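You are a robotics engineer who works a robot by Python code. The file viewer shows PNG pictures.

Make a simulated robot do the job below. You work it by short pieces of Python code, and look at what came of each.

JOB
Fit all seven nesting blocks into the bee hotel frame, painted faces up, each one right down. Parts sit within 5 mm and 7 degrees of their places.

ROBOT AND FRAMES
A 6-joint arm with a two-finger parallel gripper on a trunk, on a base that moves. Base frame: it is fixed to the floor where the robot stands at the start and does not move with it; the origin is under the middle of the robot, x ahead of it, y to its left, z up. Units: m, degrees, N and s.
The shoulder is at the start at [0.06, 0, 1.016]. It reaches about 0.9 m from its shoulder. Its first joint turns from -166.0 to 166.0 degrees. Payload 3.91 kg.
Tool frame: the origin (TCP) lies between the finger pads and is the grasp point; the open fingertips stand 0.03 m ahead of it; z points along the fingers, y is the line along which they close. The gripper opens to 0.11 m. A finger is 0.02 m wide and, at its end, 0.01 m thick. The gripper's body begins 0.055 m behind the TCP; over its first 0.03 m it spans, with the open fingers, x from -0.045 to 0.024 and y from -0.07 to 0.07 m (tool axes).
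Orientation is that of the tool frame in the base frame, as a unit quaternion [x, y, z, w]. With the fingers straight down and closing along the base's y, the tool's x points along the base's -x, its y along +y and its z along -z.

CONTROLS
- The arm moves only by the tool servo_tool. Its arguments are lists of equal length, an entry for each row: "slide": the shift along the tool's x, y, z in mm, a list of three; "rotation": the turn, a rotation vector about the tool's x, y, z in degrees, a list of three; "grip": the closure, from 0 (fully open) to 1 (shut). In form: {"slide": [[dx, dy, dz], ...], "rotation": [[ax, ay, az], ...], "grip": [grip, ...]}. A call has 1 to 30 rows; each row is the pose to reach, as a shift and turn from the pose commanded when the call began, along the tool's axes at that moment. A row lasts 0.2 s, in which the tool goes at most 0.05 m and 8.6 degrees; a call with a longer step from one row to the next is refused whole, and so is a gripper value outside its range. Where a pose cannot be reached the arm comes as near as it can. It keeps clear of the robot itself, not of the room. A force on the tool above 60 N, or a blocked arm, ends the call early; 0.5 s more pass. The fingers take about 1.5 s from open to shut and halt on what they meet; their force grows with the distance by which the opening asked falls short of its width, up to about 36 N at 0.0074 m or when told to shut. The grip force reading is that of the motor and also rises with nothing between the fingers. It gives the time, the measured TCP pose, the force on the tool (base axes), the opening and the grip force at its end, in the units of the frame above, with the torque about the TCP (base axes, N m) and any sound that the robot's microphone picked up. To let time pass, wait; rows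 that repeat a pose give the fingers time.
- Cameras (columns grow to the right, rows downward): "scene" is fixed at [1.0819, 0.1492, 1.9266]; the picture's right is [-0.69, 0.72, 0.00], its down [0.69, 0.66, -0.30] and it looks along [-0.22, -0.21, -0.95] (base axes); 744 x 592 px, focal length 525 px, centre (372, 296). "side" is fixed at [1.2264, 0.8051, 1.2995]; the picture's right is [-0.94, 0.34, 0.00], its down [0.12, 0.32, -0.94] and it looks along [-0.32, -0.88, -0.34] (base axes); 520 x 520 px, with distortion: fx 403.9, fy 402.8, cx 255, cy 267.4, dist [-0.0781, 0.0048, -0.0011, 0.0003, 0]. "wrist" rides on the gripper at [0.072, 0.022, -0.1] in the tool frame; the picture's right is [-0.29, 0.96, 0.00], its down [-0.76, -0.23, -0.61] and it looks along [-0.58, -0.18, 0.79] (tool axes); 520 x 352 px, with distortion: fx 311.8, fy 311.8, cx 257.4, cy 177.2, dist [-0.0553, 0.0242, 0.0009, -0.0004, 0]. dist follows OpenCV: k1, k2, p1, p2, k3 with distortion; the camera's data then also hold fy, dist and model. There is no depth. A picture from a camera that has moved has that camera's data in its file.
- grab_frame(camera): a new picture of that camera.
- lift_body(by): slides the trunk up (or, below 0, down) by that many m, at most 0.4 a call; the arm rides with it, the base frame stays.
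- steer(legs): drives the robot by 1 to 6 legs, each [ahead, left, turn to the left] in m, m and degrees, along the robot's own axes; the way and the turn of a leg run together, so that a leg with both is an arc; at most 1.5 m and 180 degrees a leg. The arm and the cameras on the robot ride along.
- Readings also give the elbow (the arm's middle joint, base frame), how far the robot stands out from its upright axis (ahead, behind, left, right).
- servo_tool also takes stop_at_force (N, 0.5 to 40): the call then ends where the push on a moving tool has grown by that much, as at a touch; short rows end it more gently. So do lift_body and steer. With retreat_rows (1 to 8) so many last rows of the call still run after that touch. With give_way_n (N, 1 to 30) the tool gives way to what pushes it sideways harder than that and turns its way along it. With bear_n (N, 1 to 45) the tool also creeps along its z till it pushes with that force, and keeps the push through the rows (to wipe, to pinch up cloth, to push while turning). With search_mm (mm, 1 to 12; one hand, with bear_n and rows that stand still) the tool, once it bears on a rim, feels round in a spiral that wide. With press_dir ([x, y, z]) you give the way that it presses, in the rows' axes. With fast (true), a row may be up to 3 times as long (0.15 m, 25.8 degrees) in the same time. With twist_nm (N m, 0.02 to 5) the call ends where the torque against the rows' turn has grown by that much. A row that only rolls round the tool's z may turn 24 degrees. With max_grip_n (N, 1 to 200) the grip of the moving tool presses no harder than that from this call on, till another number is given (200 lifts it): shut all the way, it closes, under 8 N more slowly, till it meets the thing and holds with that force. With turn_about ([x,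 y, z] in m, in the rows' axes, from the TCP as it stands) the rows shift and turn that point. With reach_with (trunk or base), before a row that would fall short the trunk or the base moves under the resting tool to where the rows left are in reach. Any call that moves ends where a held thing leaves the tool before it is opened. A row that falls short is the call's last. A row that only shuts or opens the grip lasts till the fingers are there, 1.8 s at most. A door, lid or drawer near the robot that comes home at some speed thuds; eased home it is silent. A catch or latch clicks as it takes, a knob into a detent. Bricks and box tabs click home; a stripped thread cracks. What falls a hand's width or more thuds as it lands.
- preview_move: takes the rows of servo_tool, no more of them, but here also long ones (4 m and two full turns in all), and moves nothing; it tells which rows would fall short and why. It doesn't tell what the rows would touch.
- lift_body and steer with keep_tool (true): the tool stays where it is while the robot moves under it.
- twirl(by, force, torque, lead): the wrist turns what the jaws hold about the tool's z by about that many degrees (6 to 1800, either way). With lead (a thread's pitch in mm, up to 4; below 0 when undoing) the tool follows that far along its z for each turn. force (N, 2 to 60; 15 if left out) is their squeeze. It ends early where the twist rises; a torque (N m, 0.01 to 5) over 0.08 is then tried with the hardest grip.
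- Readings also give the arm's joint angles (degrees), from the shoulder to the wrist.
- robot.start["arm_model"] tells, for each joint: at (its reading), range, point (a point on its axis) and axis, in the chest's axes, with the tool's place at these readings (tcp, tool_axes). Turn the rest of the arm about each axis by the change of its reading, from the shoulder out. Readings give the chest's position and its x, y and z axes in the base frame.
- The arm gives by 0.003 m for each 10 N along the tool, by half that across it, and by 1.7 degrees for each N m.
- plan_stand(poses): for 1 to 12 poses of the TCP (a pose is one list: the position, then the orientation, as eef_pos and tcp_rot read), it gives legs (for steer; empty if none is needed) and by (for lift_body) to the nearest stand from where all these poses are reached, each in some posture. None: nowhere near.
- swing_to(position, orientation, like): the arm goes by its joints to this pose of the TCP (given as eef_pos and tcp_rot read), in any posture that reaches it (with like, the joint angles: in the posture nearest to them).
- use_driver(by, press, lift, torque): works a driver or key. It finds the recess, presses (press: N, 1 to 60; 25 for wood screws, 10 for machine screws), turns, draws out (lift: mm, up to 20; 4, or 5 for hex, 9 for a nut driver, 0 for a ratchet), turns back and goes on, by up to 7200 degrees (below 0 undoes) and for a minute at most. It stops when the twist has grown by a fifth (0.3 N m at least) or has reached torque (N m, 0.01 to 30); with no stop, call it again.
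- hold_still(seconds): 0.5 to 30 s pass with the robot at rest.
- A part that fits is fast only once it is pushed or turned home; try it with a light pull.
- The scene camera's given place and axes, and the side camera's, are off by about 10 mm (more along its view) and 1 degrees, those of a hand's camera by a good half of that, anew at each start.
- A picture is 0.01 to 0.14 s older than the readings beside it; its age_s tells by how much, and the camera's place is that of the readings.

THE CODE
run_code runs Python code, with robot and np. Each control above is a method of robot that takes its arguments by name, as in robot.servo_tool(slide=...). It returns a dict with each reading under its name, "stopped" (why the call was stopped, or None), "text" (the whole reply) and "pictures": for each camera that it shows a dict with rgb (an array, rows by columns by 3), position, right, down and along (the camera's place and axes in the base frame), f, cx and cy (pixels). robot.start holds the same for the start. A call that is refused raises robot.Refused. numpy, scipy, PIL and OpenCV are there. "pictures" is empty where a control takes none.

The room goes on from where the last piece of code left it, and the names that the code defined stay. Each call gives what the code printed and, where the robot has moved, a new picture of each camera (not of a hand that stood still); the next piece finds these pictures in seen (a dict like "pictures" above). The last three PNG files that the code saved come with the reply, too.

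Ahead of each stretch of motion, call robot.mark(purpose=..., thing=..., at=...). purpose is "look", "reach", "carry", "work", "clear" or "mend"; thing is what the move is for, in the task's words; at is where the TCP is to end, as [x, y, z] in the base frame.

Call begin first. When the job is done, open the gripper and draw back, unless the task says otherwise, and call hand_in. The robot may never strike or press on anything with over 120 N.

Request:
begin()

```text
The code runs in /workdir/runs/start0.
clock: 0.0
eef_pos: [0.3641, -0.2344, 1.0601]
tcp_rot: [0.0, 1.0, -0.001, 0.0]
force: [0.8, 0.7, -0.2]
wrist_torque: [-0.01, -0.04, 0.01]
width: 0.1101
grasp_force: 0.0
joint angles: [37.7, 14.8, 0.0, 89.2, 0.0, 76.0, -37.7]
elbow: [0.1111, -0.04, 1.3787]
trunk travel left (down, up): [-0.456, 0.134]
robot x, y, heading: [0.0013, -0.0013, 0.0]
stands out: [0.417, 0.296, 0.296, 0.304]
chest position: [-0.0001, -0.0008, 1.0168]
chest axes: [[1.0, 0.0, -0.0003], [0.0, 1.0, 0.0], [0.0003, 0.0, 1.0]]
at 0 s; pictures: scene, wrist, side
```

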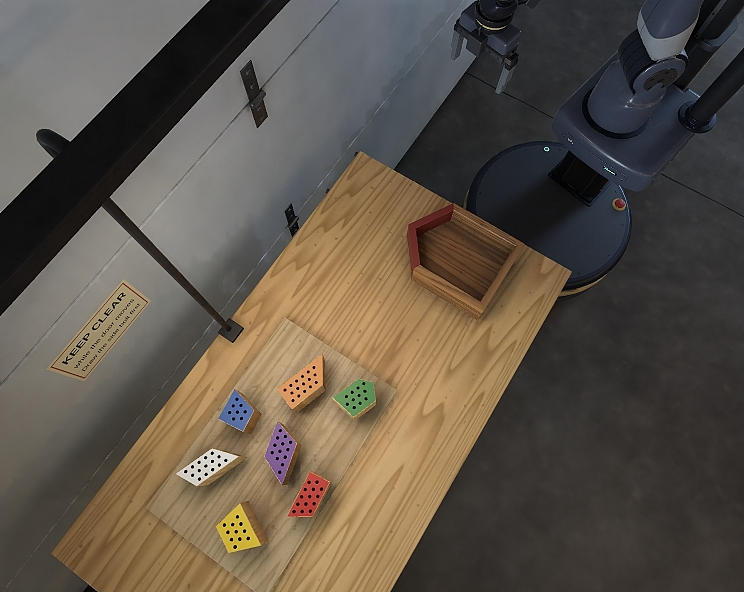

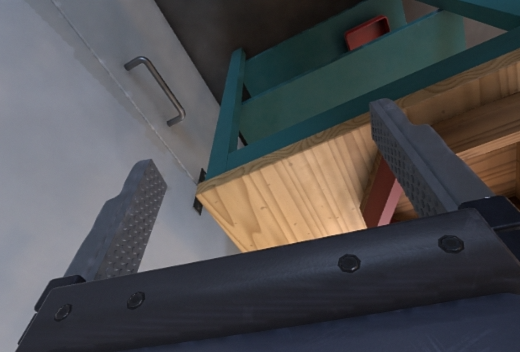

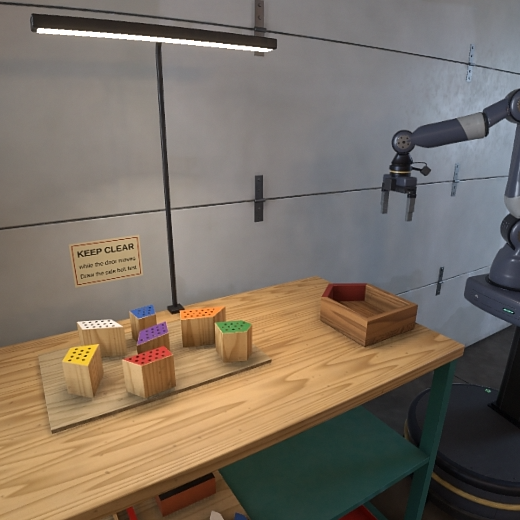

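```python
import cv2, json
from PIL import Image
print(robot.start.keys())
for k,v in robot.start.items():
    if k not in ('pictures','text'): print(k, v)
for c,p in robot.start['pictures'].items():
    print(c,{k:v for k,v in p.items() if k!='rgb'})
P0=robot.start['pictures']
def crop(img,x0,y0,x1,y1,s,name,interp=cv2.INTER_CUBIC):
    c=cv2.resize(img[y0:y1,x0:x1],None,fx=s,fy=s,interpolation=interp)
    Image.fromarray(c).save(name)
crop(P0['scene']['rgb'],160,330,400,570,5,'a.png')
crop(P0['scene']['rgb'],390,185,540,335,7,'b.png')
crop(P0['side']['rgb'],40,280,280,420,5,'c.png')
```

```text
dict_keys(['stopped', 'text', 'clock', 'eef_pos', 'tcp_rot', 'force', 'wrist_torque', 'width', 'grasp_force', 'joint angles', 'elbow', 'trunk travel left (down, up)', 'robot x, y, heading', 'stands out', 'chest position', 'chest axes', 'pictures', 'arm_model'])
stopped None
clock 0.0
eef_pos [0.3641, -0.2344, 1.0601]
tcp_rot [0.0, 1.0, -0.001, 0.0]
force [0.8, 0.7, -0.2]
wrist_torque [-0.01, -0.04, 0.01]
width 0.1101
grasp_force 0.0
joint angles [37.7, 14.8, 0.0, 89.2, 0.0, 76.0, -37.7]
elbow [0.1111, -0.04, 1.3787]
trunk travel left (down, up) [-0.456, 0.134]
robot x, y, heading [0.0013, -0.0013, 0.0]
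stands out [0.417, 0.296, 0.296, 0.304]
chest position [-0.0001, -0.0008, 1.0168]
chest axes [[1.0, 0.0, -0.0003], [0.0, 1.0, 0.0], [0.0003, 0.0, 1.0]]
arm_model {'at': [37.69, 14.79, 0.0, 89.23, 0.0, 75.99, -37.69], 'range': [[-164.0, 164.0], [-84.0, 118.0], [0.0, 0.0], [2.0, 152.0], [-164.0, 164.0], [-115.0, 115.0], [-172.0, 172.0]], 'point': [[0.0598, 0.0, -0.1655], [0.0597, 0.0, 0.0002], [0.0817, -0.017, 0.1058], [0.1102, -0.0391, 0.3598], [0.187, -0.0984, 0.3047], [0.3624, -0.234, 0.2494], [0.3624, -0.234, 0.1794]], 'axis': [[0.0003, 0.0, -1.0], [0.6114, 0.7913, 0.0002], [0.0, 0.0, 0.0], [0.6114, 0.7913, 0.0002], [0.7678, -0.5932, -0.242], [0.6114, 0.7913, 0.0001], [0.0002, 0.0, -1.0]], 'slides': [False, False, False, False, False, False, False], 'tcp': [0.3624, -0.234, 0.0444], 'tool_axes': [[-1.0, 0.0001, -0.0002], [0.0001, 1.0, 0.0], [0.0002, 0.0, -1.0]]}
scene {'position': array([1.0819, 0.1492, 1.9266]), 'right': array([-0.6911,  0.7228,  0.    ]), 'down': array([ 0.6891,  0.6588, -0.302 ]), 'along': array([-0.2183, -0.2087, -0.9533]), 'f': 525.3, 'cx': 372.0, 'cy': 296.0, 'age_s': 0.027}
wrist {'position': array([ 0.2925, -0.2131,  1.1608]), 'right': array([ 2.907e-01,  9.568e-01, -3.000e-04]), 'down': array([ 0.7606, -0.231 ,  0.6068]), 'along': array([ 0.5805, -0.1766, -0.7949]), 'f': 311.8, 'cx': 257.4, 'cy': 177.2, 'fy': 311.8, 'dist': array([-0.0553,  0.0242,  0.0009, -0.0004,  0.    ]), 'model': 'radial', 'age_s': 0.042}
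side {'position': array([1.2264, 0.8051, 1.2995]), 'right': array([-0.9408,  0.3389,  0.    ]), 'down': array([ 0.1168,  0.3243, -0.9387]), 'along': array([-0.3182, -0.8832, -0.3447]), 'f': 403.9, 'cx': 255.0, 'cy': 267.4, 'fy': 402.8, 'dist': array([-0.0781,  0.0048, -0.0011,  0.0003,  0.    ]), 'model': 'radial', 'age_s': 0.037}
at 0 s; pictures: a.png, b.png, c.png
```

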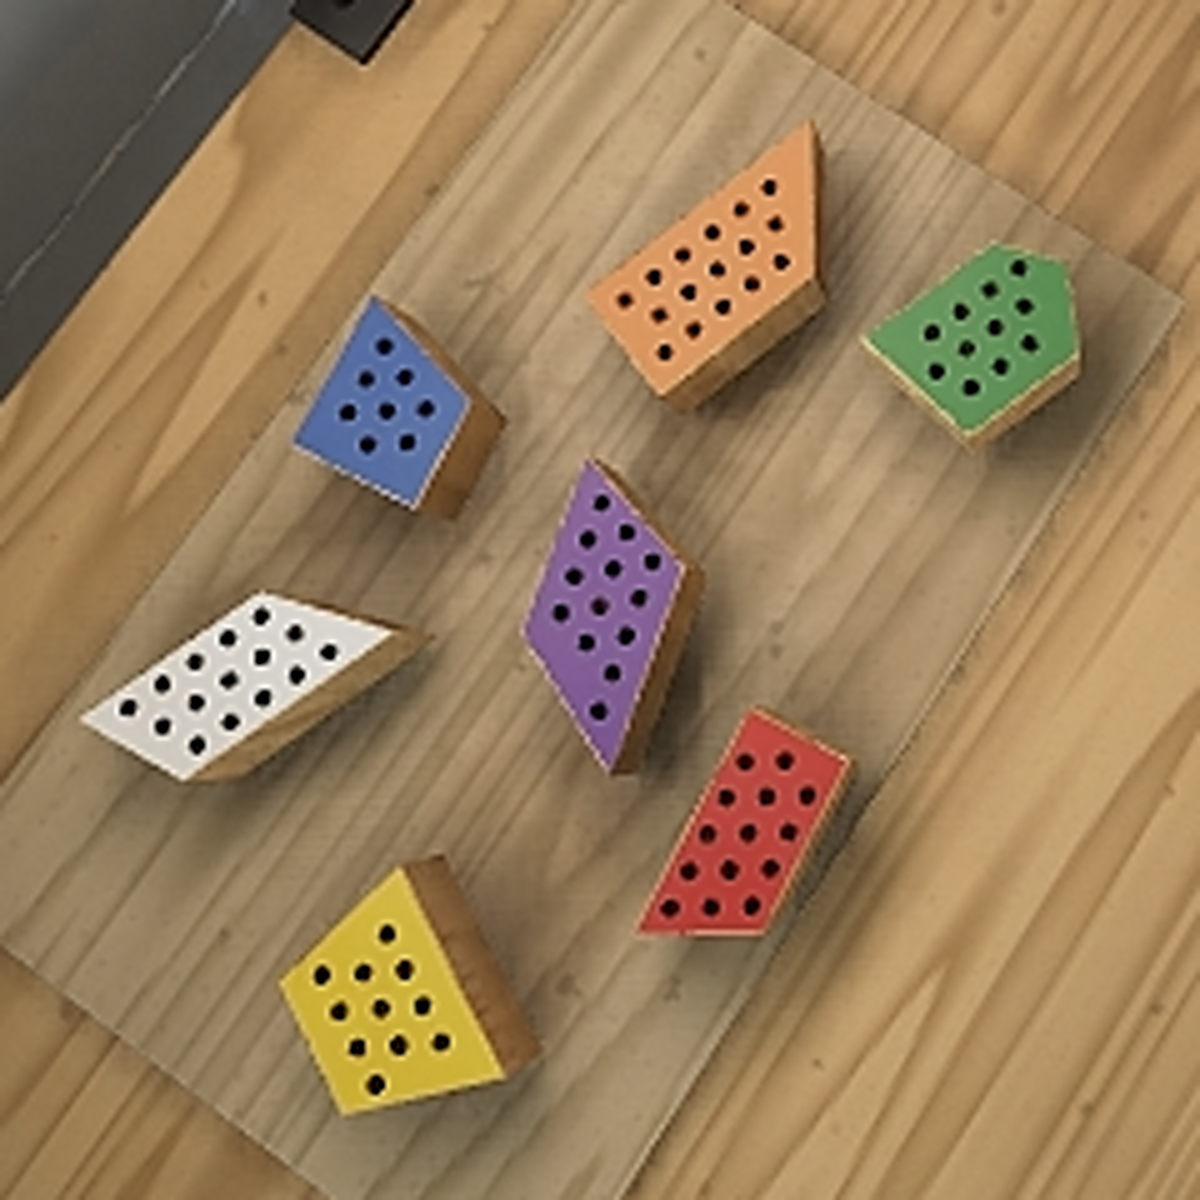

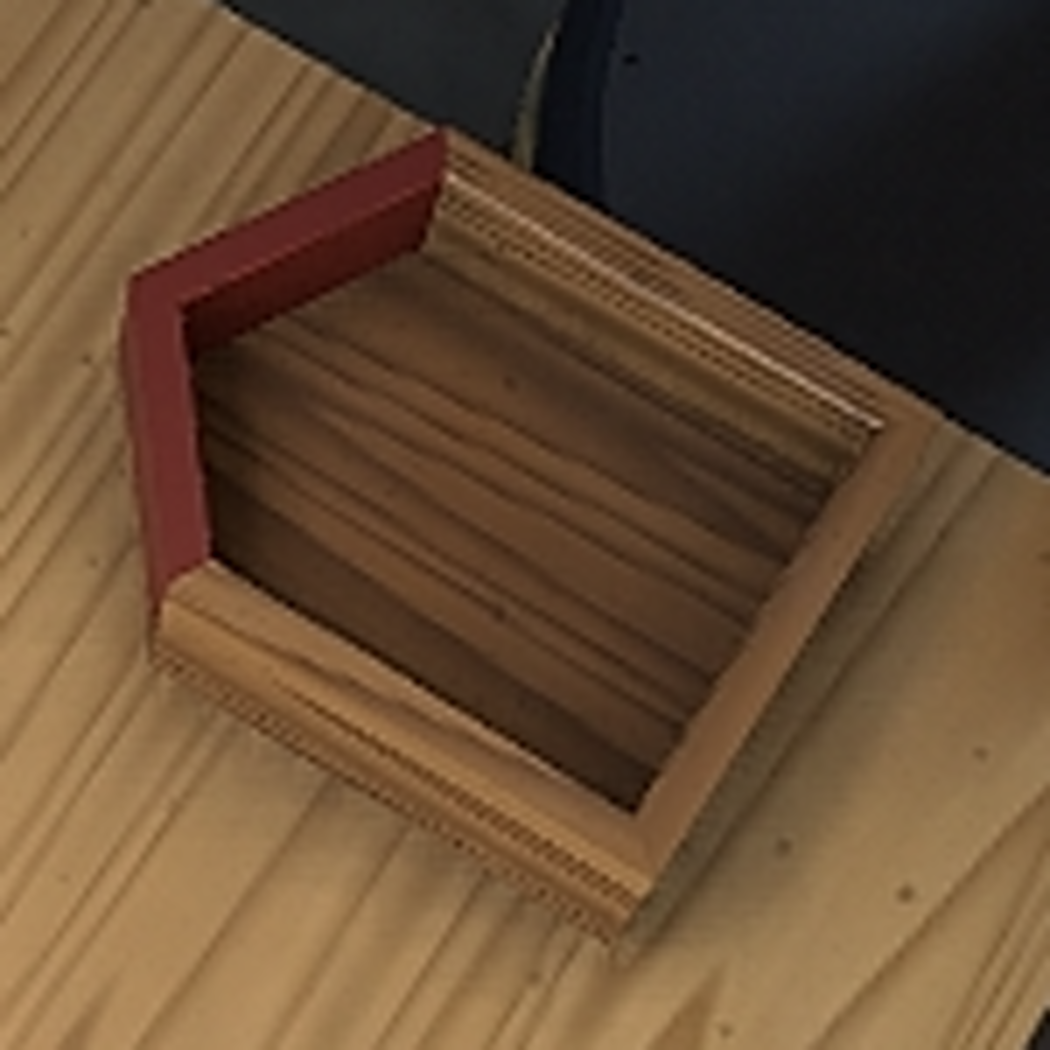

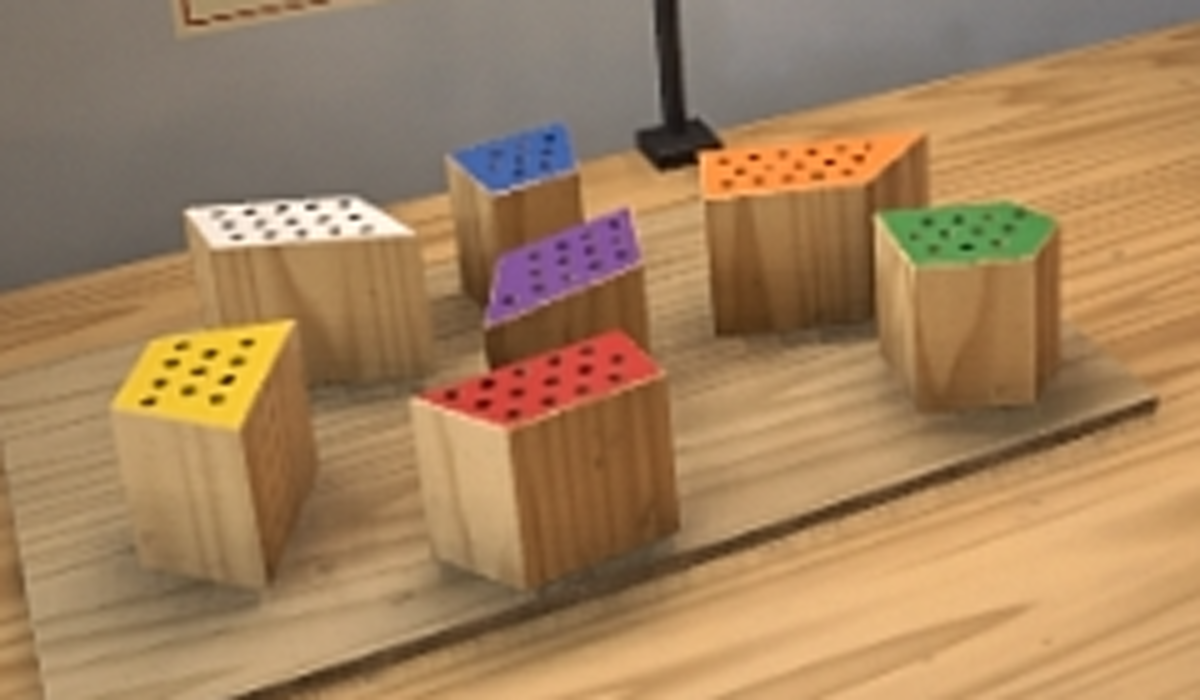

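```python
def avg(cam,n=8):
    ims=[]
    for i in range(n):
        r=robot.grab_frame(camera=cam); p=r['pictures'][cam]; ims.append(p['rgb'].astype(np.float32))
    q=dict(p); q['f32']=np.mean(ims,0); q['rgb']=np.clip(q['f32']+0.5,0,255).astype(np.uint8)
    q['sd']=np.std(ims,0).mean()
    return q
S0=avg('scene');D0=avg('side');W0=avg('wrist')
print(S0['sd'],D0['sd'],W0['sd'])
crop(D0['rgb'],305,265,435,360,9,'a.png')
crop(W0['rgb'],0,0,520,352,2.5,'b.png')
crop(D0['rgb'],0,0,520,520,2.3,'c.png')
```

```text
0.68872803 0.7093936 4.1769714
at 0 s; pictures: a.png, b.png, c.png
```

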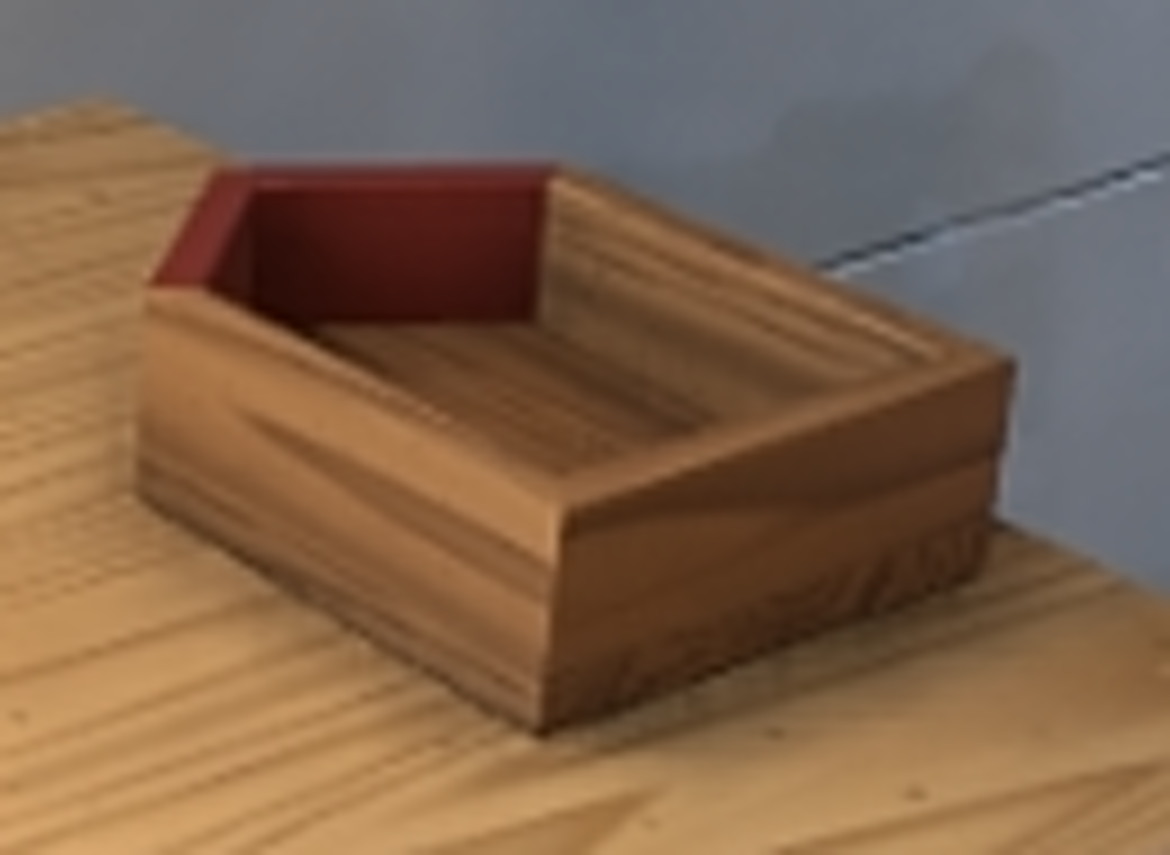

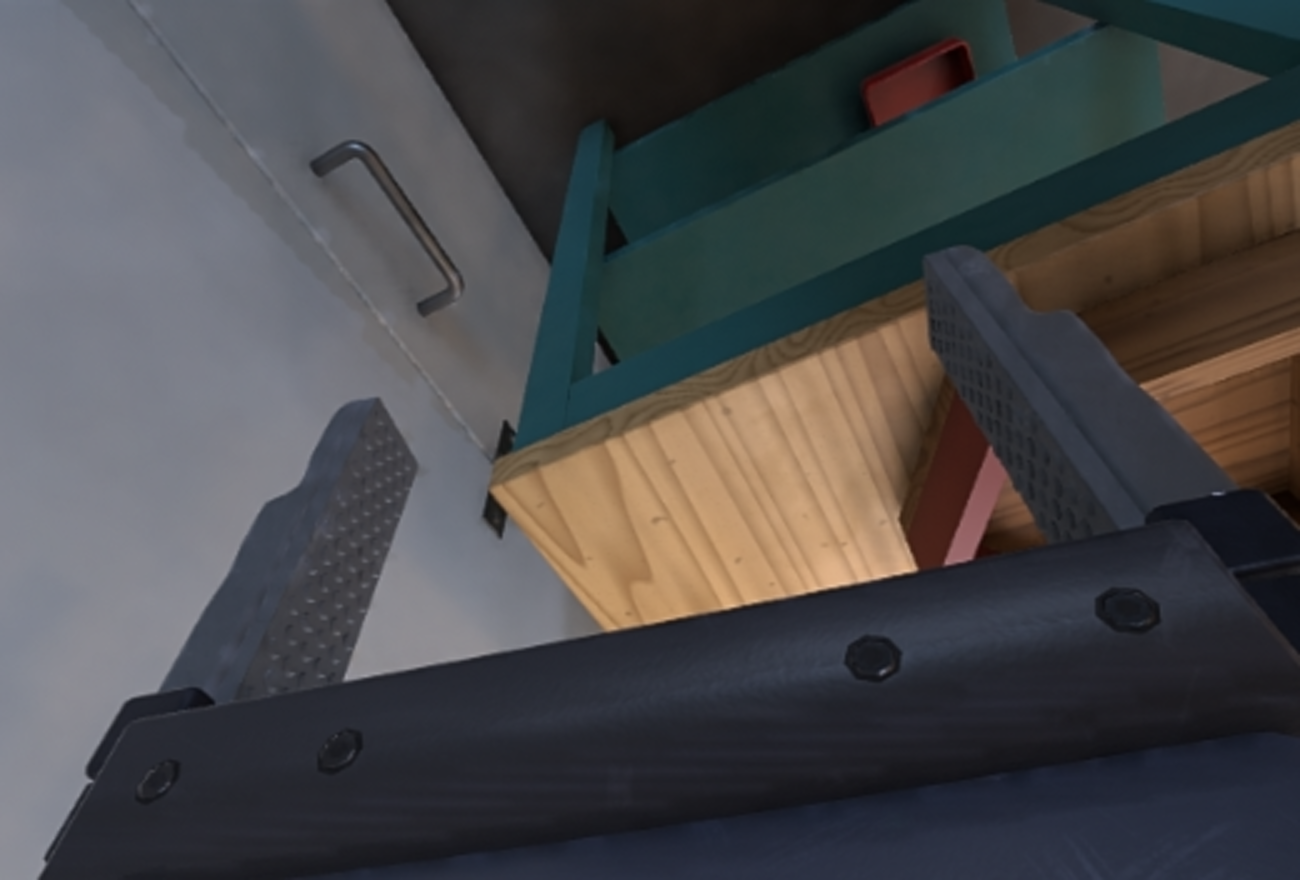

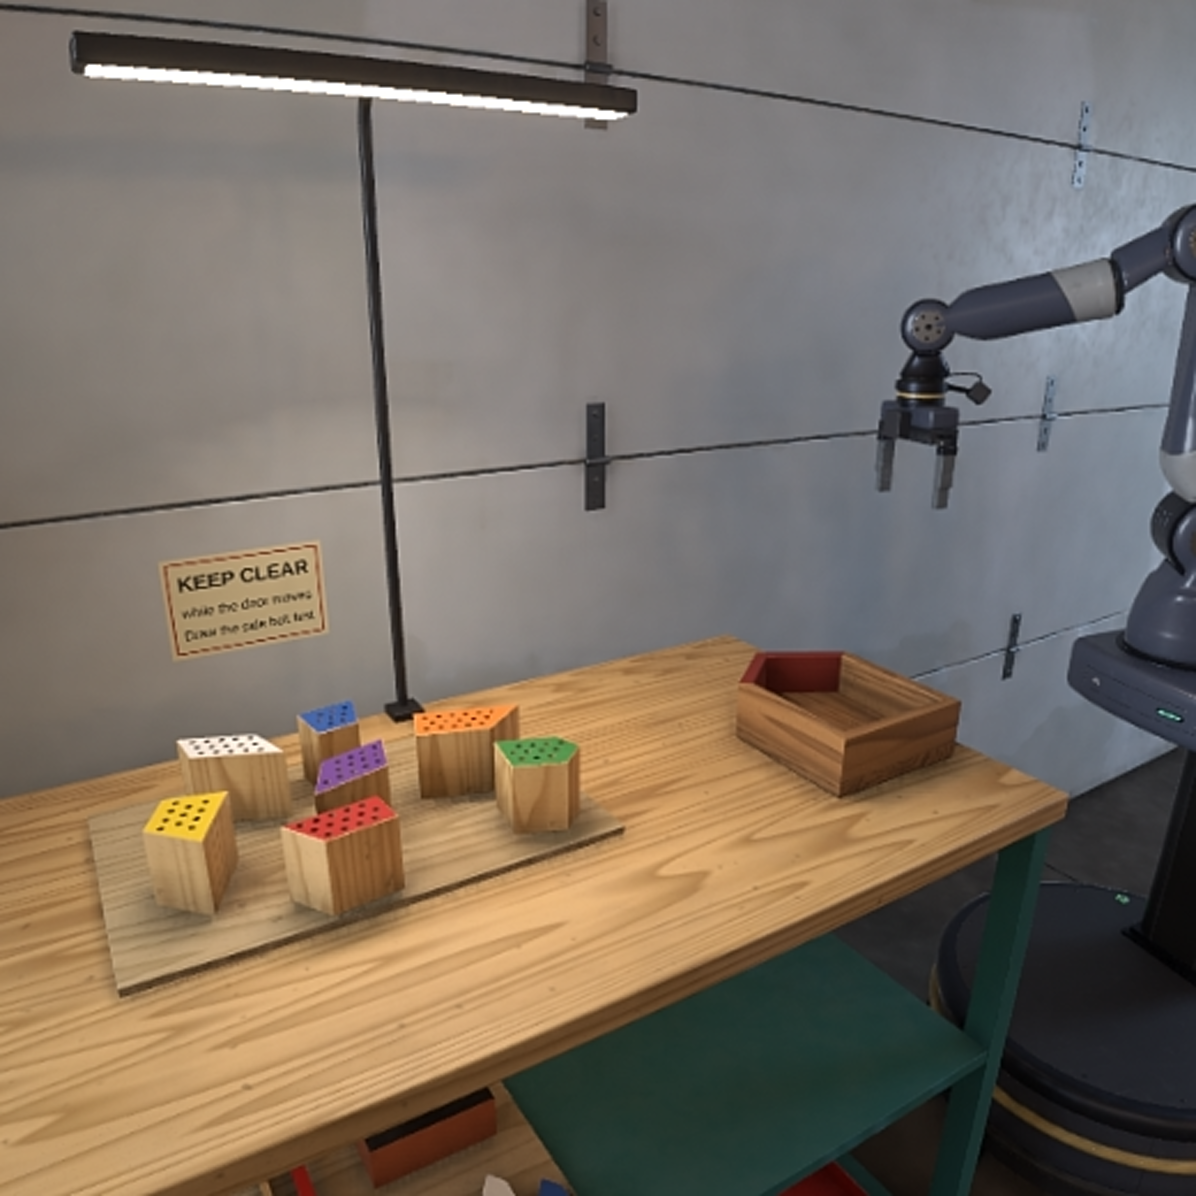

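```python
from scipy.spatial.transform import Rotation as Rot
from scipy.optimize import least_squares
np.set_printoptions(precision=4,suppress=True,linewidth=160)
class Cam:
    def __init__(s,p,d=None):
        R=np.array([p['right'],p['down'],p['along']],float).T
        U,_,Vt=np.linalg.svd(R); s.R=U@Vt; s.t=np.array(p['position'],float)
        s.fx=p['f']; s.fy=p.get('fy',p['f']); s.cx=p['cx']; s.cy=p['cy']; s.dist=np.array(p.get('dist',np.zeros(5)),float)
        if d is not None:
            s.t=s.t+s.R@d[:3]; s.R=s.R@Rot.from_rotvec(d[3:6]).as_matrix()
    def proj(s,X):
        X=np.atleast_2d(X); c=(X-s.t)@s.R; x=c[:,0]/c[:,2]; y=c[:,1]/c[:,2]
        k1,k2,p1,p2,k3=s.dist; r2=x*x+y*y; g=1+k1*r2+k2*r2**2+k3*r2**3
        xd=x*g+2*p1*x*y+p2*(r2+2*x*x); yd=y*g+p1*(r2+2*y*y)+2*p2*x*y
        return np.c_[s.fx*xd+s.cx,s.fy*yd+s.cy]
    def ray(s,uv):
        uv=np.atleast_2d(np.array(uv,float)); xd=(uv[:,0]-s.cx)/s.fx; yd=(uv[:,1]-s.cy)/s.fy
        x=xd.copy();y=yd.copy();k1,k2,p1,p2,k3=s.dist
        for i in range(20):
            r2=x*x+y*y; g=1+k1*r2+k2*r2**2+k3*r2**3
            x,y=(xd-2*p1*x*y-p2*(r2+2*x*x))/g,(yd-p1*(r2+2*y*y)-2*p2*x*y)/g
        d=np.c_[x,y,np.ones(len(x))]@s.R.T
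        return d/np.linalg.norm(d,axis=1)[:,None]
    def onz(s,uv,z):
        d=s.ray(uv); return s.t+d*((z-s.t[2])/d[:,2])[:,None]
def tri(cams,uvs):
    A=np.zeros((3,3));b=np.zeros(3)
    for c,uv in zip(cams,uvs):
        d=c.ray(uv)[0]; M=np.eye(3)-np.outer(d,d); A+=M; b+=M@c.t
    X=np.linalg.solve(A,b); return X,[ (c.proj(X)[0]-uv).round(1) for c,uv in zip(cams,uvs)]
def un(pts,x0,y0,s): return (np.array(pts,float)+0.5)/s-0.5+[x0,y0]
sc=dict(orange=[(809,120),(815,277),(663,397),(587,294)],green=[(996,243),(1064,262),(1080,354),(968,435),(862,341)],blue=[(373,296),(470,402),(415,508),(293,442)],purple=[(590,459),(685,567),(611,773),(523,632)],white=[(262,591),(394,631),(183,780),(80,718)],red=[(753,706),(851,759),(763,934),(637,934)],yellow=[(402,867),(504,1077),(343,1115),(280,985)])
sd=dict(orange=[(926,132),(866,184),(704,198),(700,153)],green=[(1010,200),(1058,222),(1031,258),(915,267),(877,214)],blue=[(565,122),(579,170),(494,194),(448,156)],purple=[(630,207),(641,263),(486,326),(498,260)],white=[(358,196),(417,233),(212,249),(184,210)],red=[(617,329),(664,372),(510,428),(412,398)],yellow=[(296,320),(242,429),(112,407),(152,338)])
sc={k:un(v,160,330,5) for k,v in sc.items()}; sd={k:un(v,40,280,5) for k,v in sd.items()}
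names=list(sc)
sc['fo']=un([(130,277),(446,127),(940,412),(648,890),(160,590)],390,185,7); sd['fo']=un([(220,167),(560,165),(1018,360),(563,512),(148,288)],305,265,9)
sc['fi']=un([(183,305),(447,175),(884,427),(637,815),(212,558)],390,185,7); sd['fi']=un([(252,190),(548,185),(945,355),(565,478),(205,288)],305,265,9)
sc['tab']=np.array([(359,151),(572,271.)]); sd['tab']=np.array([(318,276.),(464,346)])
sc['board']=un([(1185,298)],160,330,5); sd['board']=un([(1157,398)],40,280,5)
sc['ffloor']=un([(425,248)],390,185,7); sd['ffloor']=un([(537,322)],305,265,9)
sc['fbot']=un([(618,948),(152,655)],390,185,7); sd['fbot']=un([(542,738),(137,492)],305,265,9)
cS=Cam(S0);cD=Cam(D0)
for k in sc:
    print(k)
    for a,b in zip(sc[k],sd[k]): print('  ',*tri([cS,cD],[a,b]))
crop(S0['rgb'],435,0,545,110,9,'a.png')
crop(D0['rgb'],360,125,450,235,9,'b.png')
```

```text
orange
   [ 0.9952 -0.0712  0.8657] [array([ 2.1, -1.3]), array([-2. ,  0.1])]
   [ 1.0382 -0.0237  0.8673] [array([ 2.2, -1.4]), array([-2.3,  0.1])]
   [ 1.1128 -0.0336  0.8681] [array([ 2.3, -1.7]), array([-2.4,  0. ])]
   [ 1.1058 -0.0853  0.866 ] [array([ 2.4, -1.6]), array([-2.3,  0. ])]
green
   [0.9799 0.0195 0.8698] [array([ 1.6, -1. ]), array([-1.7,  0.1])]
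   [0.966  0.0446 0.8685] [array([ 1.8, -1.1]), array([-1.9,  0.2])]
   [0.9884 0.0744 0.8701] [array([ 1.7, -1. ]), array([-1.8,  0.1])]
   [1.0396 0.0646 0.8701] [array([ 2.6, -1.6]), array([-2.8,  0.2])]
   [1.0422 0.0083 0.8681] [array([ 2.7, -1.7]), array([-2.8,  0.1])]
blue
   [ 1.1647 -0.1472  0.8644] [array([ 2.8, -2. ]), array([-2.7, -0. ])]
   [ 1.1653 -0.0877  0.8657] [array([ 3.1, -2.3]), array([-3.1, -0. ])]
   [ 1.2068 -0.0729  0.8672] [array([ 3.4, -2.6]), array([-3.5, -0.1])]
   [ 1.2241 -0.1273  0.8644] [array([ 3.1, -2.4]), array([-3.1, -0.1])]
purple
   [ 1.1477 -0.0369  0.8679] [array([ 2.9, -2.2]), array([-3.1,  0. ])]
   [1.1506 0.0198 0.8692] [array([ 2.8, -2.1]), array([-3.1,  0. ])]
   [1.2203 0.0539 0.8709] [array([ 3.4, -2.9]), array([-4.1, -0. ])]
   [ 1.2098 -0.0084  0.8668] [array([ 3.1, -2.5]), array([-3.4, -0.1])]
white
   [ 1.2682 -0.0928  0.867 ] [array([ 3.6, -3. ]), array([-3.8, -0.2])]
   [ 1.2431 -0.0446  0.8676] [array([ 3.4, -2.8]), array([-3.7, -0.1])]
   [ 1.3333 -0.0626  0.8663] [array([ 4.1, -3.7]), array([-4.5, -0.3])]
   [ 1.3469 -0.1084  0.8653] [array([ 3.9, -3.4]), array([-4. , -0.3])]
red
   [1.1681 0.0755 0.8715] [array([ 2.7, -2.1]), array([-3.1,  0. ])]
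   [1.1556 0.1162 0.8728] [array([ 2.7, -2.1]), array([-3.3,  0.1])]
   [1.2187 0.136  0.8734] [array([ 3.8, -3.3]), array([-4.9,  0. ])]
   [1.2519 0.1018 0.8725] [array([ 3.5, -3.2]), array([-4.4, -0.1])]
yellow
   [1.2961 0.021  0.8699] [array([ 3.9, -3.6]), array([-4.7, -0.2])]
   [1.3166 0.1015 0.8721] [array([ 4.5, -4.5]), array([-5.9, -0.2])]
   [1.3657 0.068  0.8711] [array([ 4.6, -4.7]), array([-5.9, -0.3])]
   [1.3534 0.0185 0.871 ] [array([ 4.3, -4.3]), array([-5.2, -0.3])]
fo
   [ 0.6564 -0.144   0.8515] [array([ 0.4, -0.2]), array([-0.4,  0.1])]
   [ 0.5486 -0.1068  0.8519] [array([-0.6,  0.2]), array([ 0.5, -0.1])]
   [0.5174 0.0729 0.8561] [array([-0.2,  0.1]), array([ 0.1, -0. ])]
   [0.6997 0.1085 0.8582] [array([ 0.9, -0.3]), array([-0.9,  0.2])]
   [ 0.7279 -0.064   0.8532] [array([ 1.1, -0.5]), array([-1. ,  0.2])]
fi
   [ 0.653  -0.126   0.8503] [array([-0.2,  0.1]), array([ 0.2, -0. ])]
   [ 0.561  -0.0954  0.8511] [array([-0.6,  0.2]), array([ 0.5, -0.1])]
   [0.5345 0.063  0.8563] [array([-0.5,  0.2]), array([ 0.4, -0.1])]
   [0.6846 0.0901 0.8568] [array([ 0.3, -0.1]), array([-0.2,  0. ])]
   [ 0.7096 -0.0601  0.8523] [array([ 0.6, -0.3]), array([-0.5,  0.1])]
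tab
   [ 0.5571 -0.3934  0.7683] [array([ 1.4, -0.6]), array([-1. ,  0.2])]
   [0.4595 0.1907 0.7866] [array([-0.9,  0.2]), array([ 0.9, -0.2])]
board
   [0.9334 0.0853 0.7935] [array([ 1.7, -0.9]), array([-1.9,  0.2])]
ffloor
   [ 0.5624 -0.0933  0.8034] [array([-0.1,  0. ]), array([ 0.1, -0. ])]
fbot
   [0.6985 0.1109 0.7917] [array([ 0.4, -0.1]), array([-0.3,  0.1])]
   [ 0.7253 -0.0648  0.7844] [array([ 0.5, -0.2]), array([-0.5,  0.1])]
at 0 s; pictures: a.png, b.png
```

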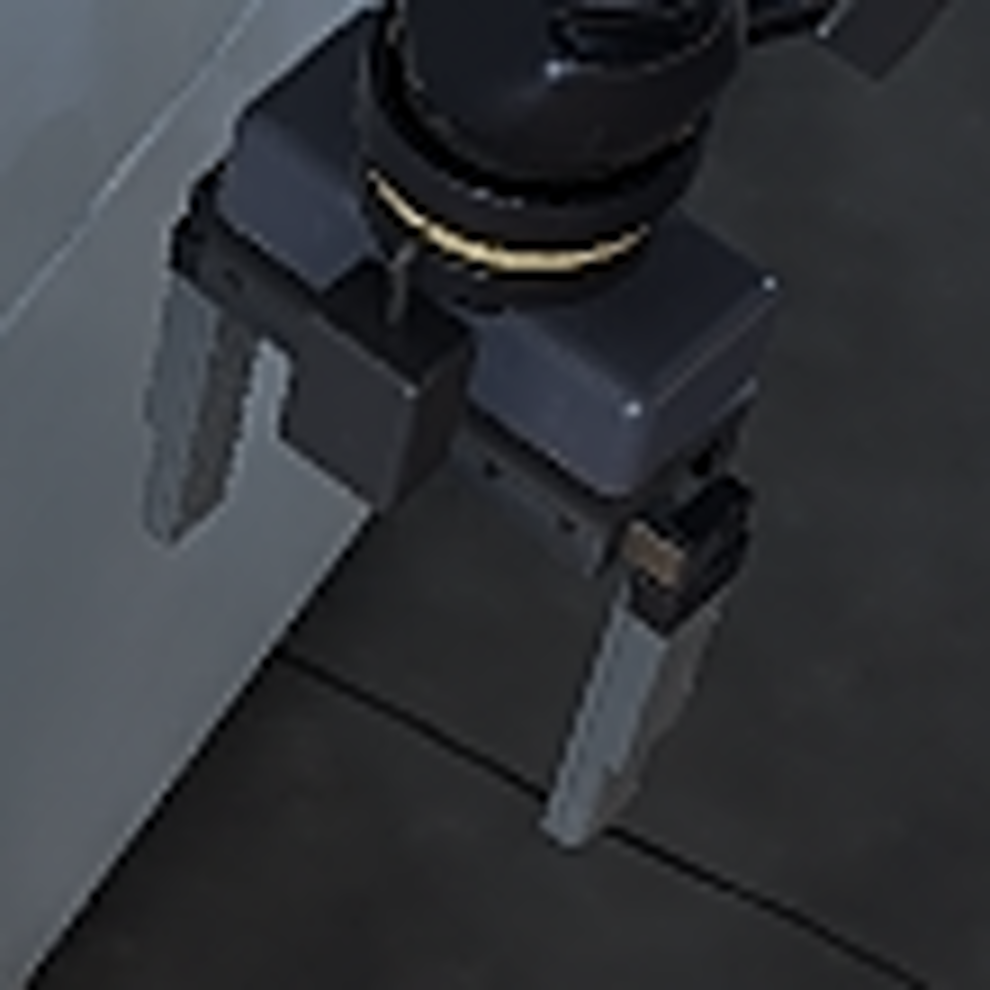

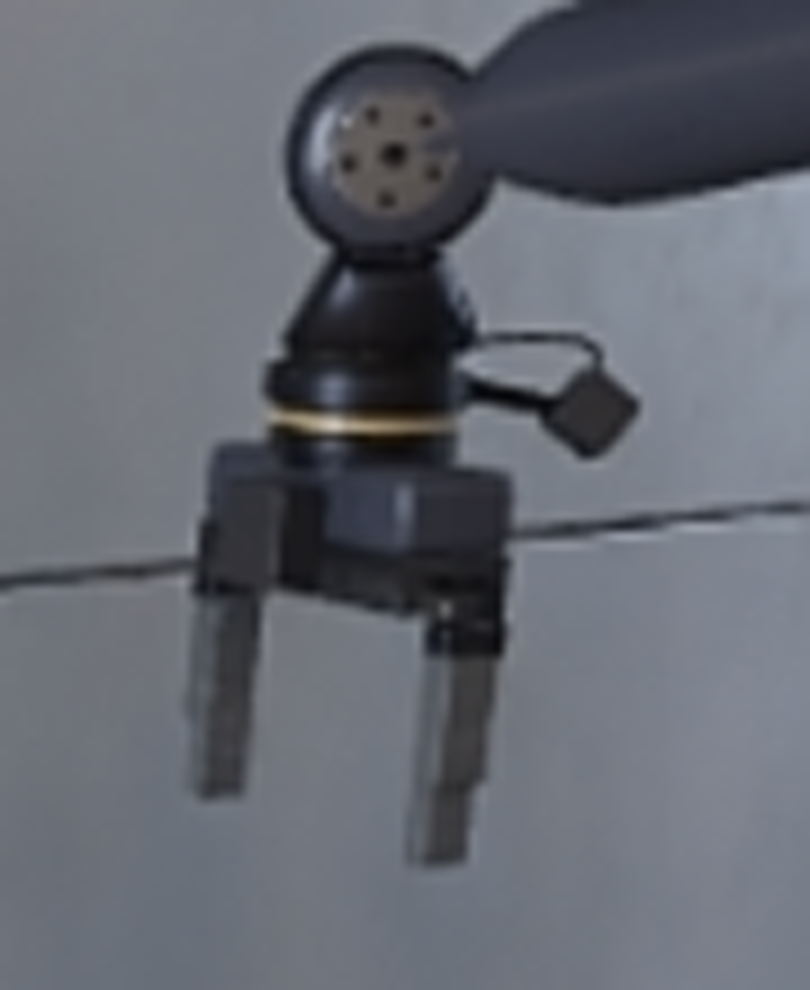

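```python
tcp0=np.array(robot.start['eef_pos'])
# fingertip centres
tipL=tcp0+[0,0.060,-0.03]; tipR=tcp0+[0,-0.060,-0.03]
print(cS.proj([tipL,tipR]),cD.proj([tipL,tipR]))
print((cS.proj([tipL+[0.01,0,0],tipR+[0.01,0,0]])-[435,0]+.5)*9,(cD.proj([tipL,tipR])-[360,125]+.5)*9)
known=[(0,tipL+[0.01,0,0],un([(556,838)],435,0,9)[0]),(0,tipR+[0.01,0,0],un([(158,537)],435,0,9)[0]),
       (1,tipL,un([(436,862)],360,125,9)[0]),(1,tipR,un([(216,795)],360,125,9)[0])]
keys=list(sc)
grp={k:'top' for k in names}; grp.update(fo='rim',fi='rim',tab='tab',fbot='tab',board='board',ffloor='floor')
gl=['top','rim','tab','board','floor']
pts=[(k,i) for k in keys for i in range(len(sc[k]))]
X0=np.array([tri([cS,cD],[sc[k][i],sd[k][i]])[0] for k,i in pts])
wobs={('tab',0):un([(490,489)],0,0,2.5)[0]}
def res(p):
    cs=[Cam(S0,p[:6]),Cam(D0,p[6:12]),Cam(W0,p[12:18])]; z=dict(zip(gl,p[18:23])); xy=p[23:].reshape(-1,2)
    X=np.c_[xy,[z[grp[k]] for k,i in pts]]
    r=[((cs[0].proj(X)-np.array([sc[k][i] for k,i in pts]))/0.5).ravel(),((cs[1].proj(X)-np.array([sd[k][i] for k,i in pts]))/0.5).ravel()]
    for c,Xk,uv in known: r.append((cs[c].proj(Xk)[0]-uv)/0.7)
    for kk,uv in wobs.items(): r.append((cs[2].proj(X[pts.index(kk)])[0]-uv)/1.0)
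    sg=np.array([.006,.006,.01,.01,.01,.01])
    r+= [p[:6]/sg,p[6:12]/sg,p[12:18]/sg/0.55]
    return np.concatenate(r)
sol=least_squares(res,np.r_[np.zeros(18),.87,.85,.78,.79,.8,X0[:,:2].ravel()],loss='soft_l1',x_scale=0.01)
p=sol.x; print(p[:18].reshape(3,6),dict(zip(gl,p[18:23])),np.sqrt(np.mean(sol.fun**2)))
C=np.linalg.inv(sol.jac.T@sol.jac); print(np.sqrt(np.diag(C))[:27])
dS,dD=p[:6],p[6:12]; Z=dict(zip(gl,p[18:23])); cS=Cam(S0,dS); cD=Cam(D0,dD)
xy=p[23:].reshape(-1,2)
poly={k:np.array([xy[pts.index((k,i))] for i in range(len(sc[k]))]) for k in keys}
def desc(P):
    e=np.roll(P,-1,0)-P; L=np.linalg.norm(e,axis=1); a=np.degrees(np.arctan2(e[:,1],e[:,0]))
    ang=180-np.abs((a-np.roll(a,1)+180)%360-180)
    A=0.5*np.sum(P[:,0]*np.roll(P[:,1],-1)-P[:,1]*np.roll(P[:,0],-1))
    return 'c',P.mean(0),'L',(L*1000).round(1),'ang',ang.round(1),'dir',a.round(1),'A',round(A*1e6)
for k in names+['fi','fo']: print(k,*desc(poly[k]))
print(poly['tab'],poly['board'])
print(sol.fun[-28:])
```

```text
[[499.6382  83.2032]
 [455.4687  50.4121]] [[410.1433 213.9125]
 [386.1249 206.4113]]
[[558.2283 779.7025]
 [160.5521 483.398 ]] [[455.7896 804.7128]
 [239.6244 737.2014]]
[[-0.0003  0.      0.0111  0.013   0.0035 -0.0044]
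 [-0.0005 -0.0006 -0.0059  0.0159  0.0026  0.0029]
 [ 0.0012 -0.0021  0.0009  0.0026  0.0017  0.0004]] {'top': np.float64(0.8805964230526031), 'rim': np.float64(0.8678390235361678), 'tab': np.float64(0.7981137318765753), 'board': np.float64(0.802785046297234), 'floor': np.float64(0.8194195542422287)} 0.5913222561611166
[0.0042 0.0052 0.0075 0.0046 0.0039 0.0043 0.0048 0.0034 0.0092 0.0026 0.0037 0.0028 0.0029 0.0031 0.0055 0.0056 0.0051 0.0055 0.0027 0.0023 0.003  0.0032
 0.0032 0.004  0.0032 0.0042 0.0034]
orange c [ 1.0541 -0.0586] L [ 63.   74.5  50.6 110.3] ang [ 54.6 124.9  89.7  90.8] dir [ 47.7  -7.4 -97.7 173.1] A -4714
green c [0.9943 0.0346] L [28.6 36.4 52.2 55.  63.4] ang [127.7 114.4 116.6 103.6  77.7] dir [118.5  52.9 -10.5 -86.9 170.8] A -3608
blue c [ 1.1803 -0.1116] L [57.9 43.6 54.7 62. ] ang [ 70.4 109.9  88.6  91.2] dir [  89.3   19.2  -72.2 -161.1] A -2884
purple c [1.1723 0.0012] L [55.5 77.2 61.1 67.9] ang [ 62.  118.7  54.  125.3] dir [  87.2   25.9 -100.1 -154.8] A -3571
white c [ 1.2867 -0.0798] L [53.1 90.5 46.3 78.5] ang [128.   51.8 116.8  63.5] dir [117.8 -10.4 -73.6 169.9] A -3513
red c [1.1888 0.0992] L [41.6 66.4 46.7 87.8] ang [ 89.8  90.3 117.   63. ] dir [ 107.3   17.6  -45.4 -162.4] A -3208
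yellow c [1.3223 0.0465] L [81.9 58.2 50.6 57. ] ang [ 77.5  71.  109.7 101.8] dir [  75.3  -33.7 -104.   177.8] A -3664
fi c [ 0.6212 -0.0322] L [ 96.7 157.9 152.5 149.8  85.3] ang [113.1 118.6  89.5  90.3 128.6] dir [ 162.1  100.6   10.1  -79.6 -131. ] A -27204
fo c [ 0.6227 -0.0336] L [114.1 179.8 185.  172.2 105.7] ang [113.5 119.3  90.2  89.4 127.7] dir [ 161.4  100.6   10.8  -79.8 -132.1] A -37974
[[ 0.5594 -0.39  ]
 [ 0.4495  0.1809]] [[0.9236 0.0757]]
[-0.0433 -0.1589 -0.1539  0.3645 -0.0046  0.0354  0.8375  0.1147  0.1625 -0.2539 -0.0483  0.0055  1.1092  1.3005  0.348  -0.4398 -0.0751 -0.1075 -0.5871
  1.5864  0.2611  0.2933  0.3695 -0.631   0.164   0.47    0.3014  0.0678]
at 0 s; pictures: none, as the robot has not moved
```

```python
cW=Cam(W0,p[12:18])
e=cS.onz([(572,271),(391,591)],Z['tab']); print(e, np.degrees(np.arctan2(*(e[1]-e[0])[[1,0]])))
T0=poly['tab'][1]; ta=np.arctan2(*(e[1]-e[0])[[1,0]])
U=np.array([np.cos(ta),np.sin(ta)]); V=np.array([-U[1],U[0]])
def tuv(X): X=np.atleast_2d(X); return np.c_[(X[:,:2]-T0)@U,(X[:,:2]-T0)@V,X[:,2:]]
def fromuv(u,v): return T0+u*U+v*V
for k in names: print(k,tuv(poly[k].mean(0)))
print(tuv(poly['fi']))
print('lamp base',tuv(tri([cS,cD],[(231,328),(175,307)])[0]))
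# lamp bar: intersect side rays with scene plane through bar's centre line
r=cS.ray([(0,262),(250,0)]); n=np.cross(*r)
for uv in [(33,22),(276,44)]:
    d=cD.ray(uv)[0]; X=cD.t+d*((cS.t-cD.t)@n)/(d@n); print('lamp',tuv(X))
# far leg foot in wrist
print('foot',tuv(cW.onz(un([(603,120),(585,128)],0,0,2.5),0)))
def onu(c,uv,u):
    d=c.ray(uv); s=(u-(c.t[:2]-T0)@U)/(d[:,:2]@U); return tuv(c.t+d*s[:,None])
def onv(c,uv,v):
    d=c.ray(uv); s=(v-(c.t[:2]-T0)@V)/(d[:,:2]@V); return tuv(c.t+d*s[:,None])
for u in (0.01,0.02,0.03,0.04):
    print(u,onu(cW,un([(615,152),(900,8),(607,255),(1100,25)],0,0,2.5),u))
for v in (-.01,-.02,-.03,-.04):
    print(v,onv(cD,un([(1045,835),(1000,855),(985,1068),(745,1196),(1020,1100)],0,0,2.3),v))
crop(np.clip(255*(D0['f32']/255)**0.6,0,255).astype(np.uint8),100,320,520,520,3,'a.png')
```

```text
[[0.4491 0.1806 0.7981]
 [1.2077 0.327  0.7981]] 10.922297419074098
orange [[ 0.5482 -0.3497]]
green [[ 0.5072 -0.2469]]
blue [[ 0.6621 -0.4256]]
purple [[ 0.6756 -0.3134]]
white [[ 0.7726 -0.4146]]
red [[ 0.7103 -0.2203]]
yellow [[ 0.8315 -0.2973]]
[[ 0.1348 -0.343 ]
 [ 0.0501 -0.2964]
 [ 0.0509 -0.1385]
 [ 0.2033 -0.1406]
 [ 0.2019 -0.2904]]
lamp base [[ 0.5328 -0.5672  0.8059]]
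lamp [[ 0.8123 -0.4991  1.5117]]
lamp [[ 0.243  -0.4936  1.5127]]
foot [[ 0.008  -0.5454  0.    ]
 [ 0.0056 -0.5738  0.    ]]
0.01 [[ 0.01   -0.5207  0.186 ]
 [ 0.01   -0.1668  0.215 ]
 [ 0.01   -0.5185  0.4986]
 [ 0.01   -0.0991  0.5246]]
0.02 [[ 0.02   -0.5276  0.1453]
 [ 0.02   -0.159   0.1755]
 [ 0.02   -0.5253  0.471 ]
 [ 0.02   -0.0883  0.4981]]
0.03 [[ 0.03   -0.5345  0.1046]
 [ 0.03   -0.1511  0.1361]
 [ 0.03   -0.5321  0.4434]
 [ 0.03   -0.0776  0.4716]]
0.04 [[ 0.04   -0.5414  0.064 ]
 [ 0.04   -0.1432  0.0966]
 [ 0.04   -0.5389  0.4158]
 [ 0.04   -0.0669  0.4451]]
-0.01 [[ 0.0114 -0.01    0.7443]
 [ 0.0917 -0.01    0.7476]
 [ 0.0329 -0.01    0.418 ]
 [ 0.4146 -0.01    0.4573]
 [-0.0702 -0.01    0.303 ]]
-0.02 [[-0.0068 -0.02    0.7327]
 [ 0.0752 -0.02    0.736 ]
 [ 0.0152 -0.02    0.3996]
 [ 0.4048 -0.02    0.4397]
 [-0.0901 -0.02    0.2822]]
-0.03 [[-0.025  -0.03    0.7211]
 [ 0.0586 -0.03    0.7245]
 [-0.0026 -0.03    0.3811]
 [ 0.395  -0.03    0.4221]
 [-0.1099 -0.03    0.2614]]
-0.04 [[-0.0432 -0.04    0.7095]
 [ 0.0421 -0.04    0.7129]
 [-0.0203 -0.04    0.3627]
 [ 0.3852 -0.04    0.4045]
 [-0.1298 -0.04    0.2406]]
at 0 s; pictures: a.png
```

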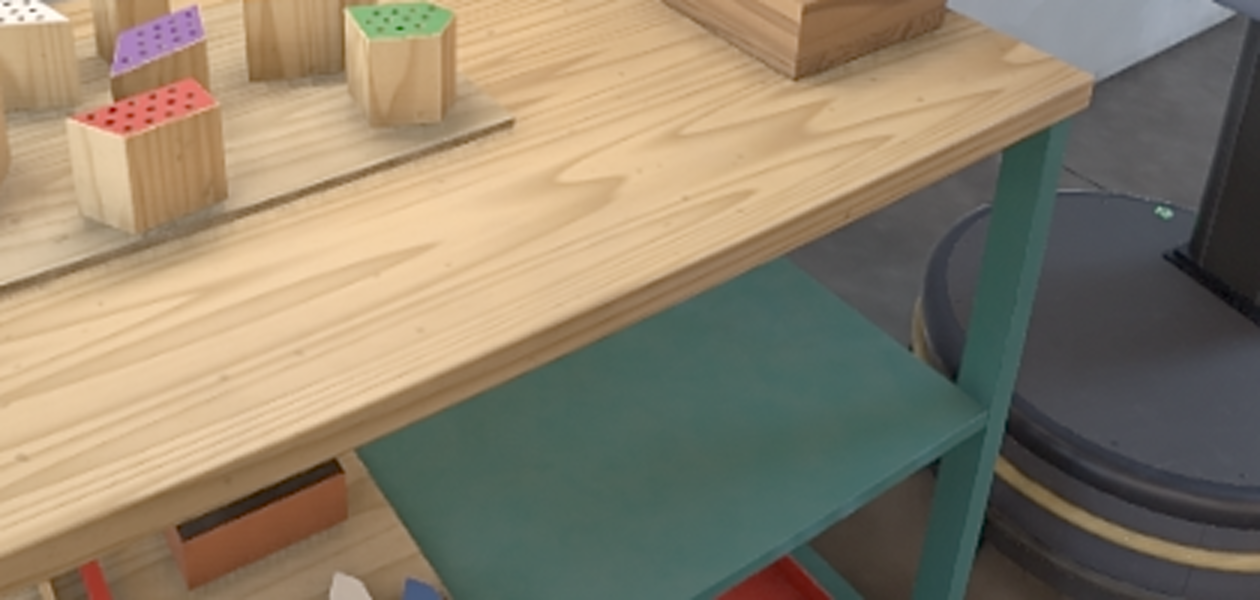

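```python
print('low shelf edge',tuv(cW.onz(un([(1003,3),(1014,58)],0,0,2.5),0.17)),'mid',tuv(cW.onz(un([(1160,45),(1165,118)],0,0,2.5),0.48)))
def show(r): print({k:r[k] for k in ['stopped','clock','eef_pos','tcp_rot','force','wrist_torque','width','grasp_force','joint angles','robot x, y, heading','chest position'] if k in r})
def rot2(a): return np.array([[np.cos(a),-np.sin(a)],[np.sin(a),np.cos(a)]])
H=np.degrees(ta)-90
def leg_to(pose,xy,h):
    th=np.radians(h-pose[2]); d=rot2(-np.radians(pose[2]))@(np.array(xy)-pose[:2])
    if abs(th)>1e-4:
        M=np.array([[np.sin(th),-(1-np.cos(th))],[1-np.cos(th),np.sin(th)]])/th; d=np.linalg.solve(M,d)
    return [float(d[0]),float(d[1]),float(np.degrees(th))]
st1=fromuv(0.42,0.325)
end=st1+rot2(np.radians(H))@[0.364,-0.234]
robot.mark(purpose='reach',thing='orange nesting block',at=[float(end[0]),float(end[1]),1.18])
r=robot.lift_body(by=0.12); show(r)
l=leg_to(np.array(r['robot x, y, heading']),fromuv(0.03,0.44),H); print(l)
r=robot.steer(legs=[l]); show(r); print(r['text'])
print(tuv(np.array(r['robot x, y, heading'][:2])))
last=r
```

```text
low shelf edge [[ 0.0698 -0.0515  0.17  ]
 [ 0.1339 -0.0531  0.17  ]] mid [[ 0.0641 -0.0397  0.48  ]
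 [ 0.1261 -0.0424  0.48  ]]
{'stopped': None, 'clock': 2.0, 'eef_pos': [0.3645, -0.2325, 1.1779], 'tcp_rot': [0.0, 1.0, -0.001, -0.001], 'force': [-0.1, -0.6, 0.2], 'wrist_torque': [-0.03, 0.02, -0.04], 'width': 0.1101, 'grasp_force': 0.1, 'joint angles': [37.6, 14.9, 0.0, 89.3, 0.0, 75.9, -37.6], 'robot x, y, heading': [0.0013, -0.0013, 0.0], 'chest position': [0.0009, -0.0006, 1.135]}
[-0.0981176155957598, 0.7903387475820933, -79.0777025809259]
{'stopped': None, 'clock': 6.3, 'eef_pos': [0.232, 0.2151, 1.1799], 'tcp_rot': [0.633, 0.774, 0.0, 0.0], 'force': [0.2, 0.2, -0.1], 'wrist_torque': [-0.03, -0.02, 0.02], 'width': 0.1101, 'grasp_force': 0.1, 'joint angles': [37.7, 14.8, 0.0, 89.2, 0.0, 76.0, -37.7], 'robot x, y, heading': [0.3887, 0.6185, -78.9], 'chest position': [0.3901, 0.6174, 1.1356]}
clock: 6.3
eef_pos: [0.232, 0.2151, 1.1799]
tcp_rot: [0.633, 0.774, 0.0, 0.0]
force: [0.2, 0.2, -0.1]
wrist_torque: [-0.03, -0.02, 0.02]
width: 0.1101
grasp_force: 0.1
joint angles: [37.7, 14.8, 0.0, 89.2, 0.0, 76.0, -37.7]
elbow: [0.3728, 0.502, 1.4967]
trunk travel left (down, up): [-0.576, 0.014]
robot x, y, heading: [0.3887, 0.6185, -78.9]
stands out: [0.417, 0.296, 0.296, 0.304]
chest position: [0.3901, 0.6174, 1.1356]
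chest axes: [[0.1975, -0.9803, -0.0002], [0.9803, 0.1975, 0.0002], [-0.0001, -0.0003, 1.0]]
cut short: leg 1
[[0.0232 0.4412]]
at 6 s; pictures: scene, wrist, side
```

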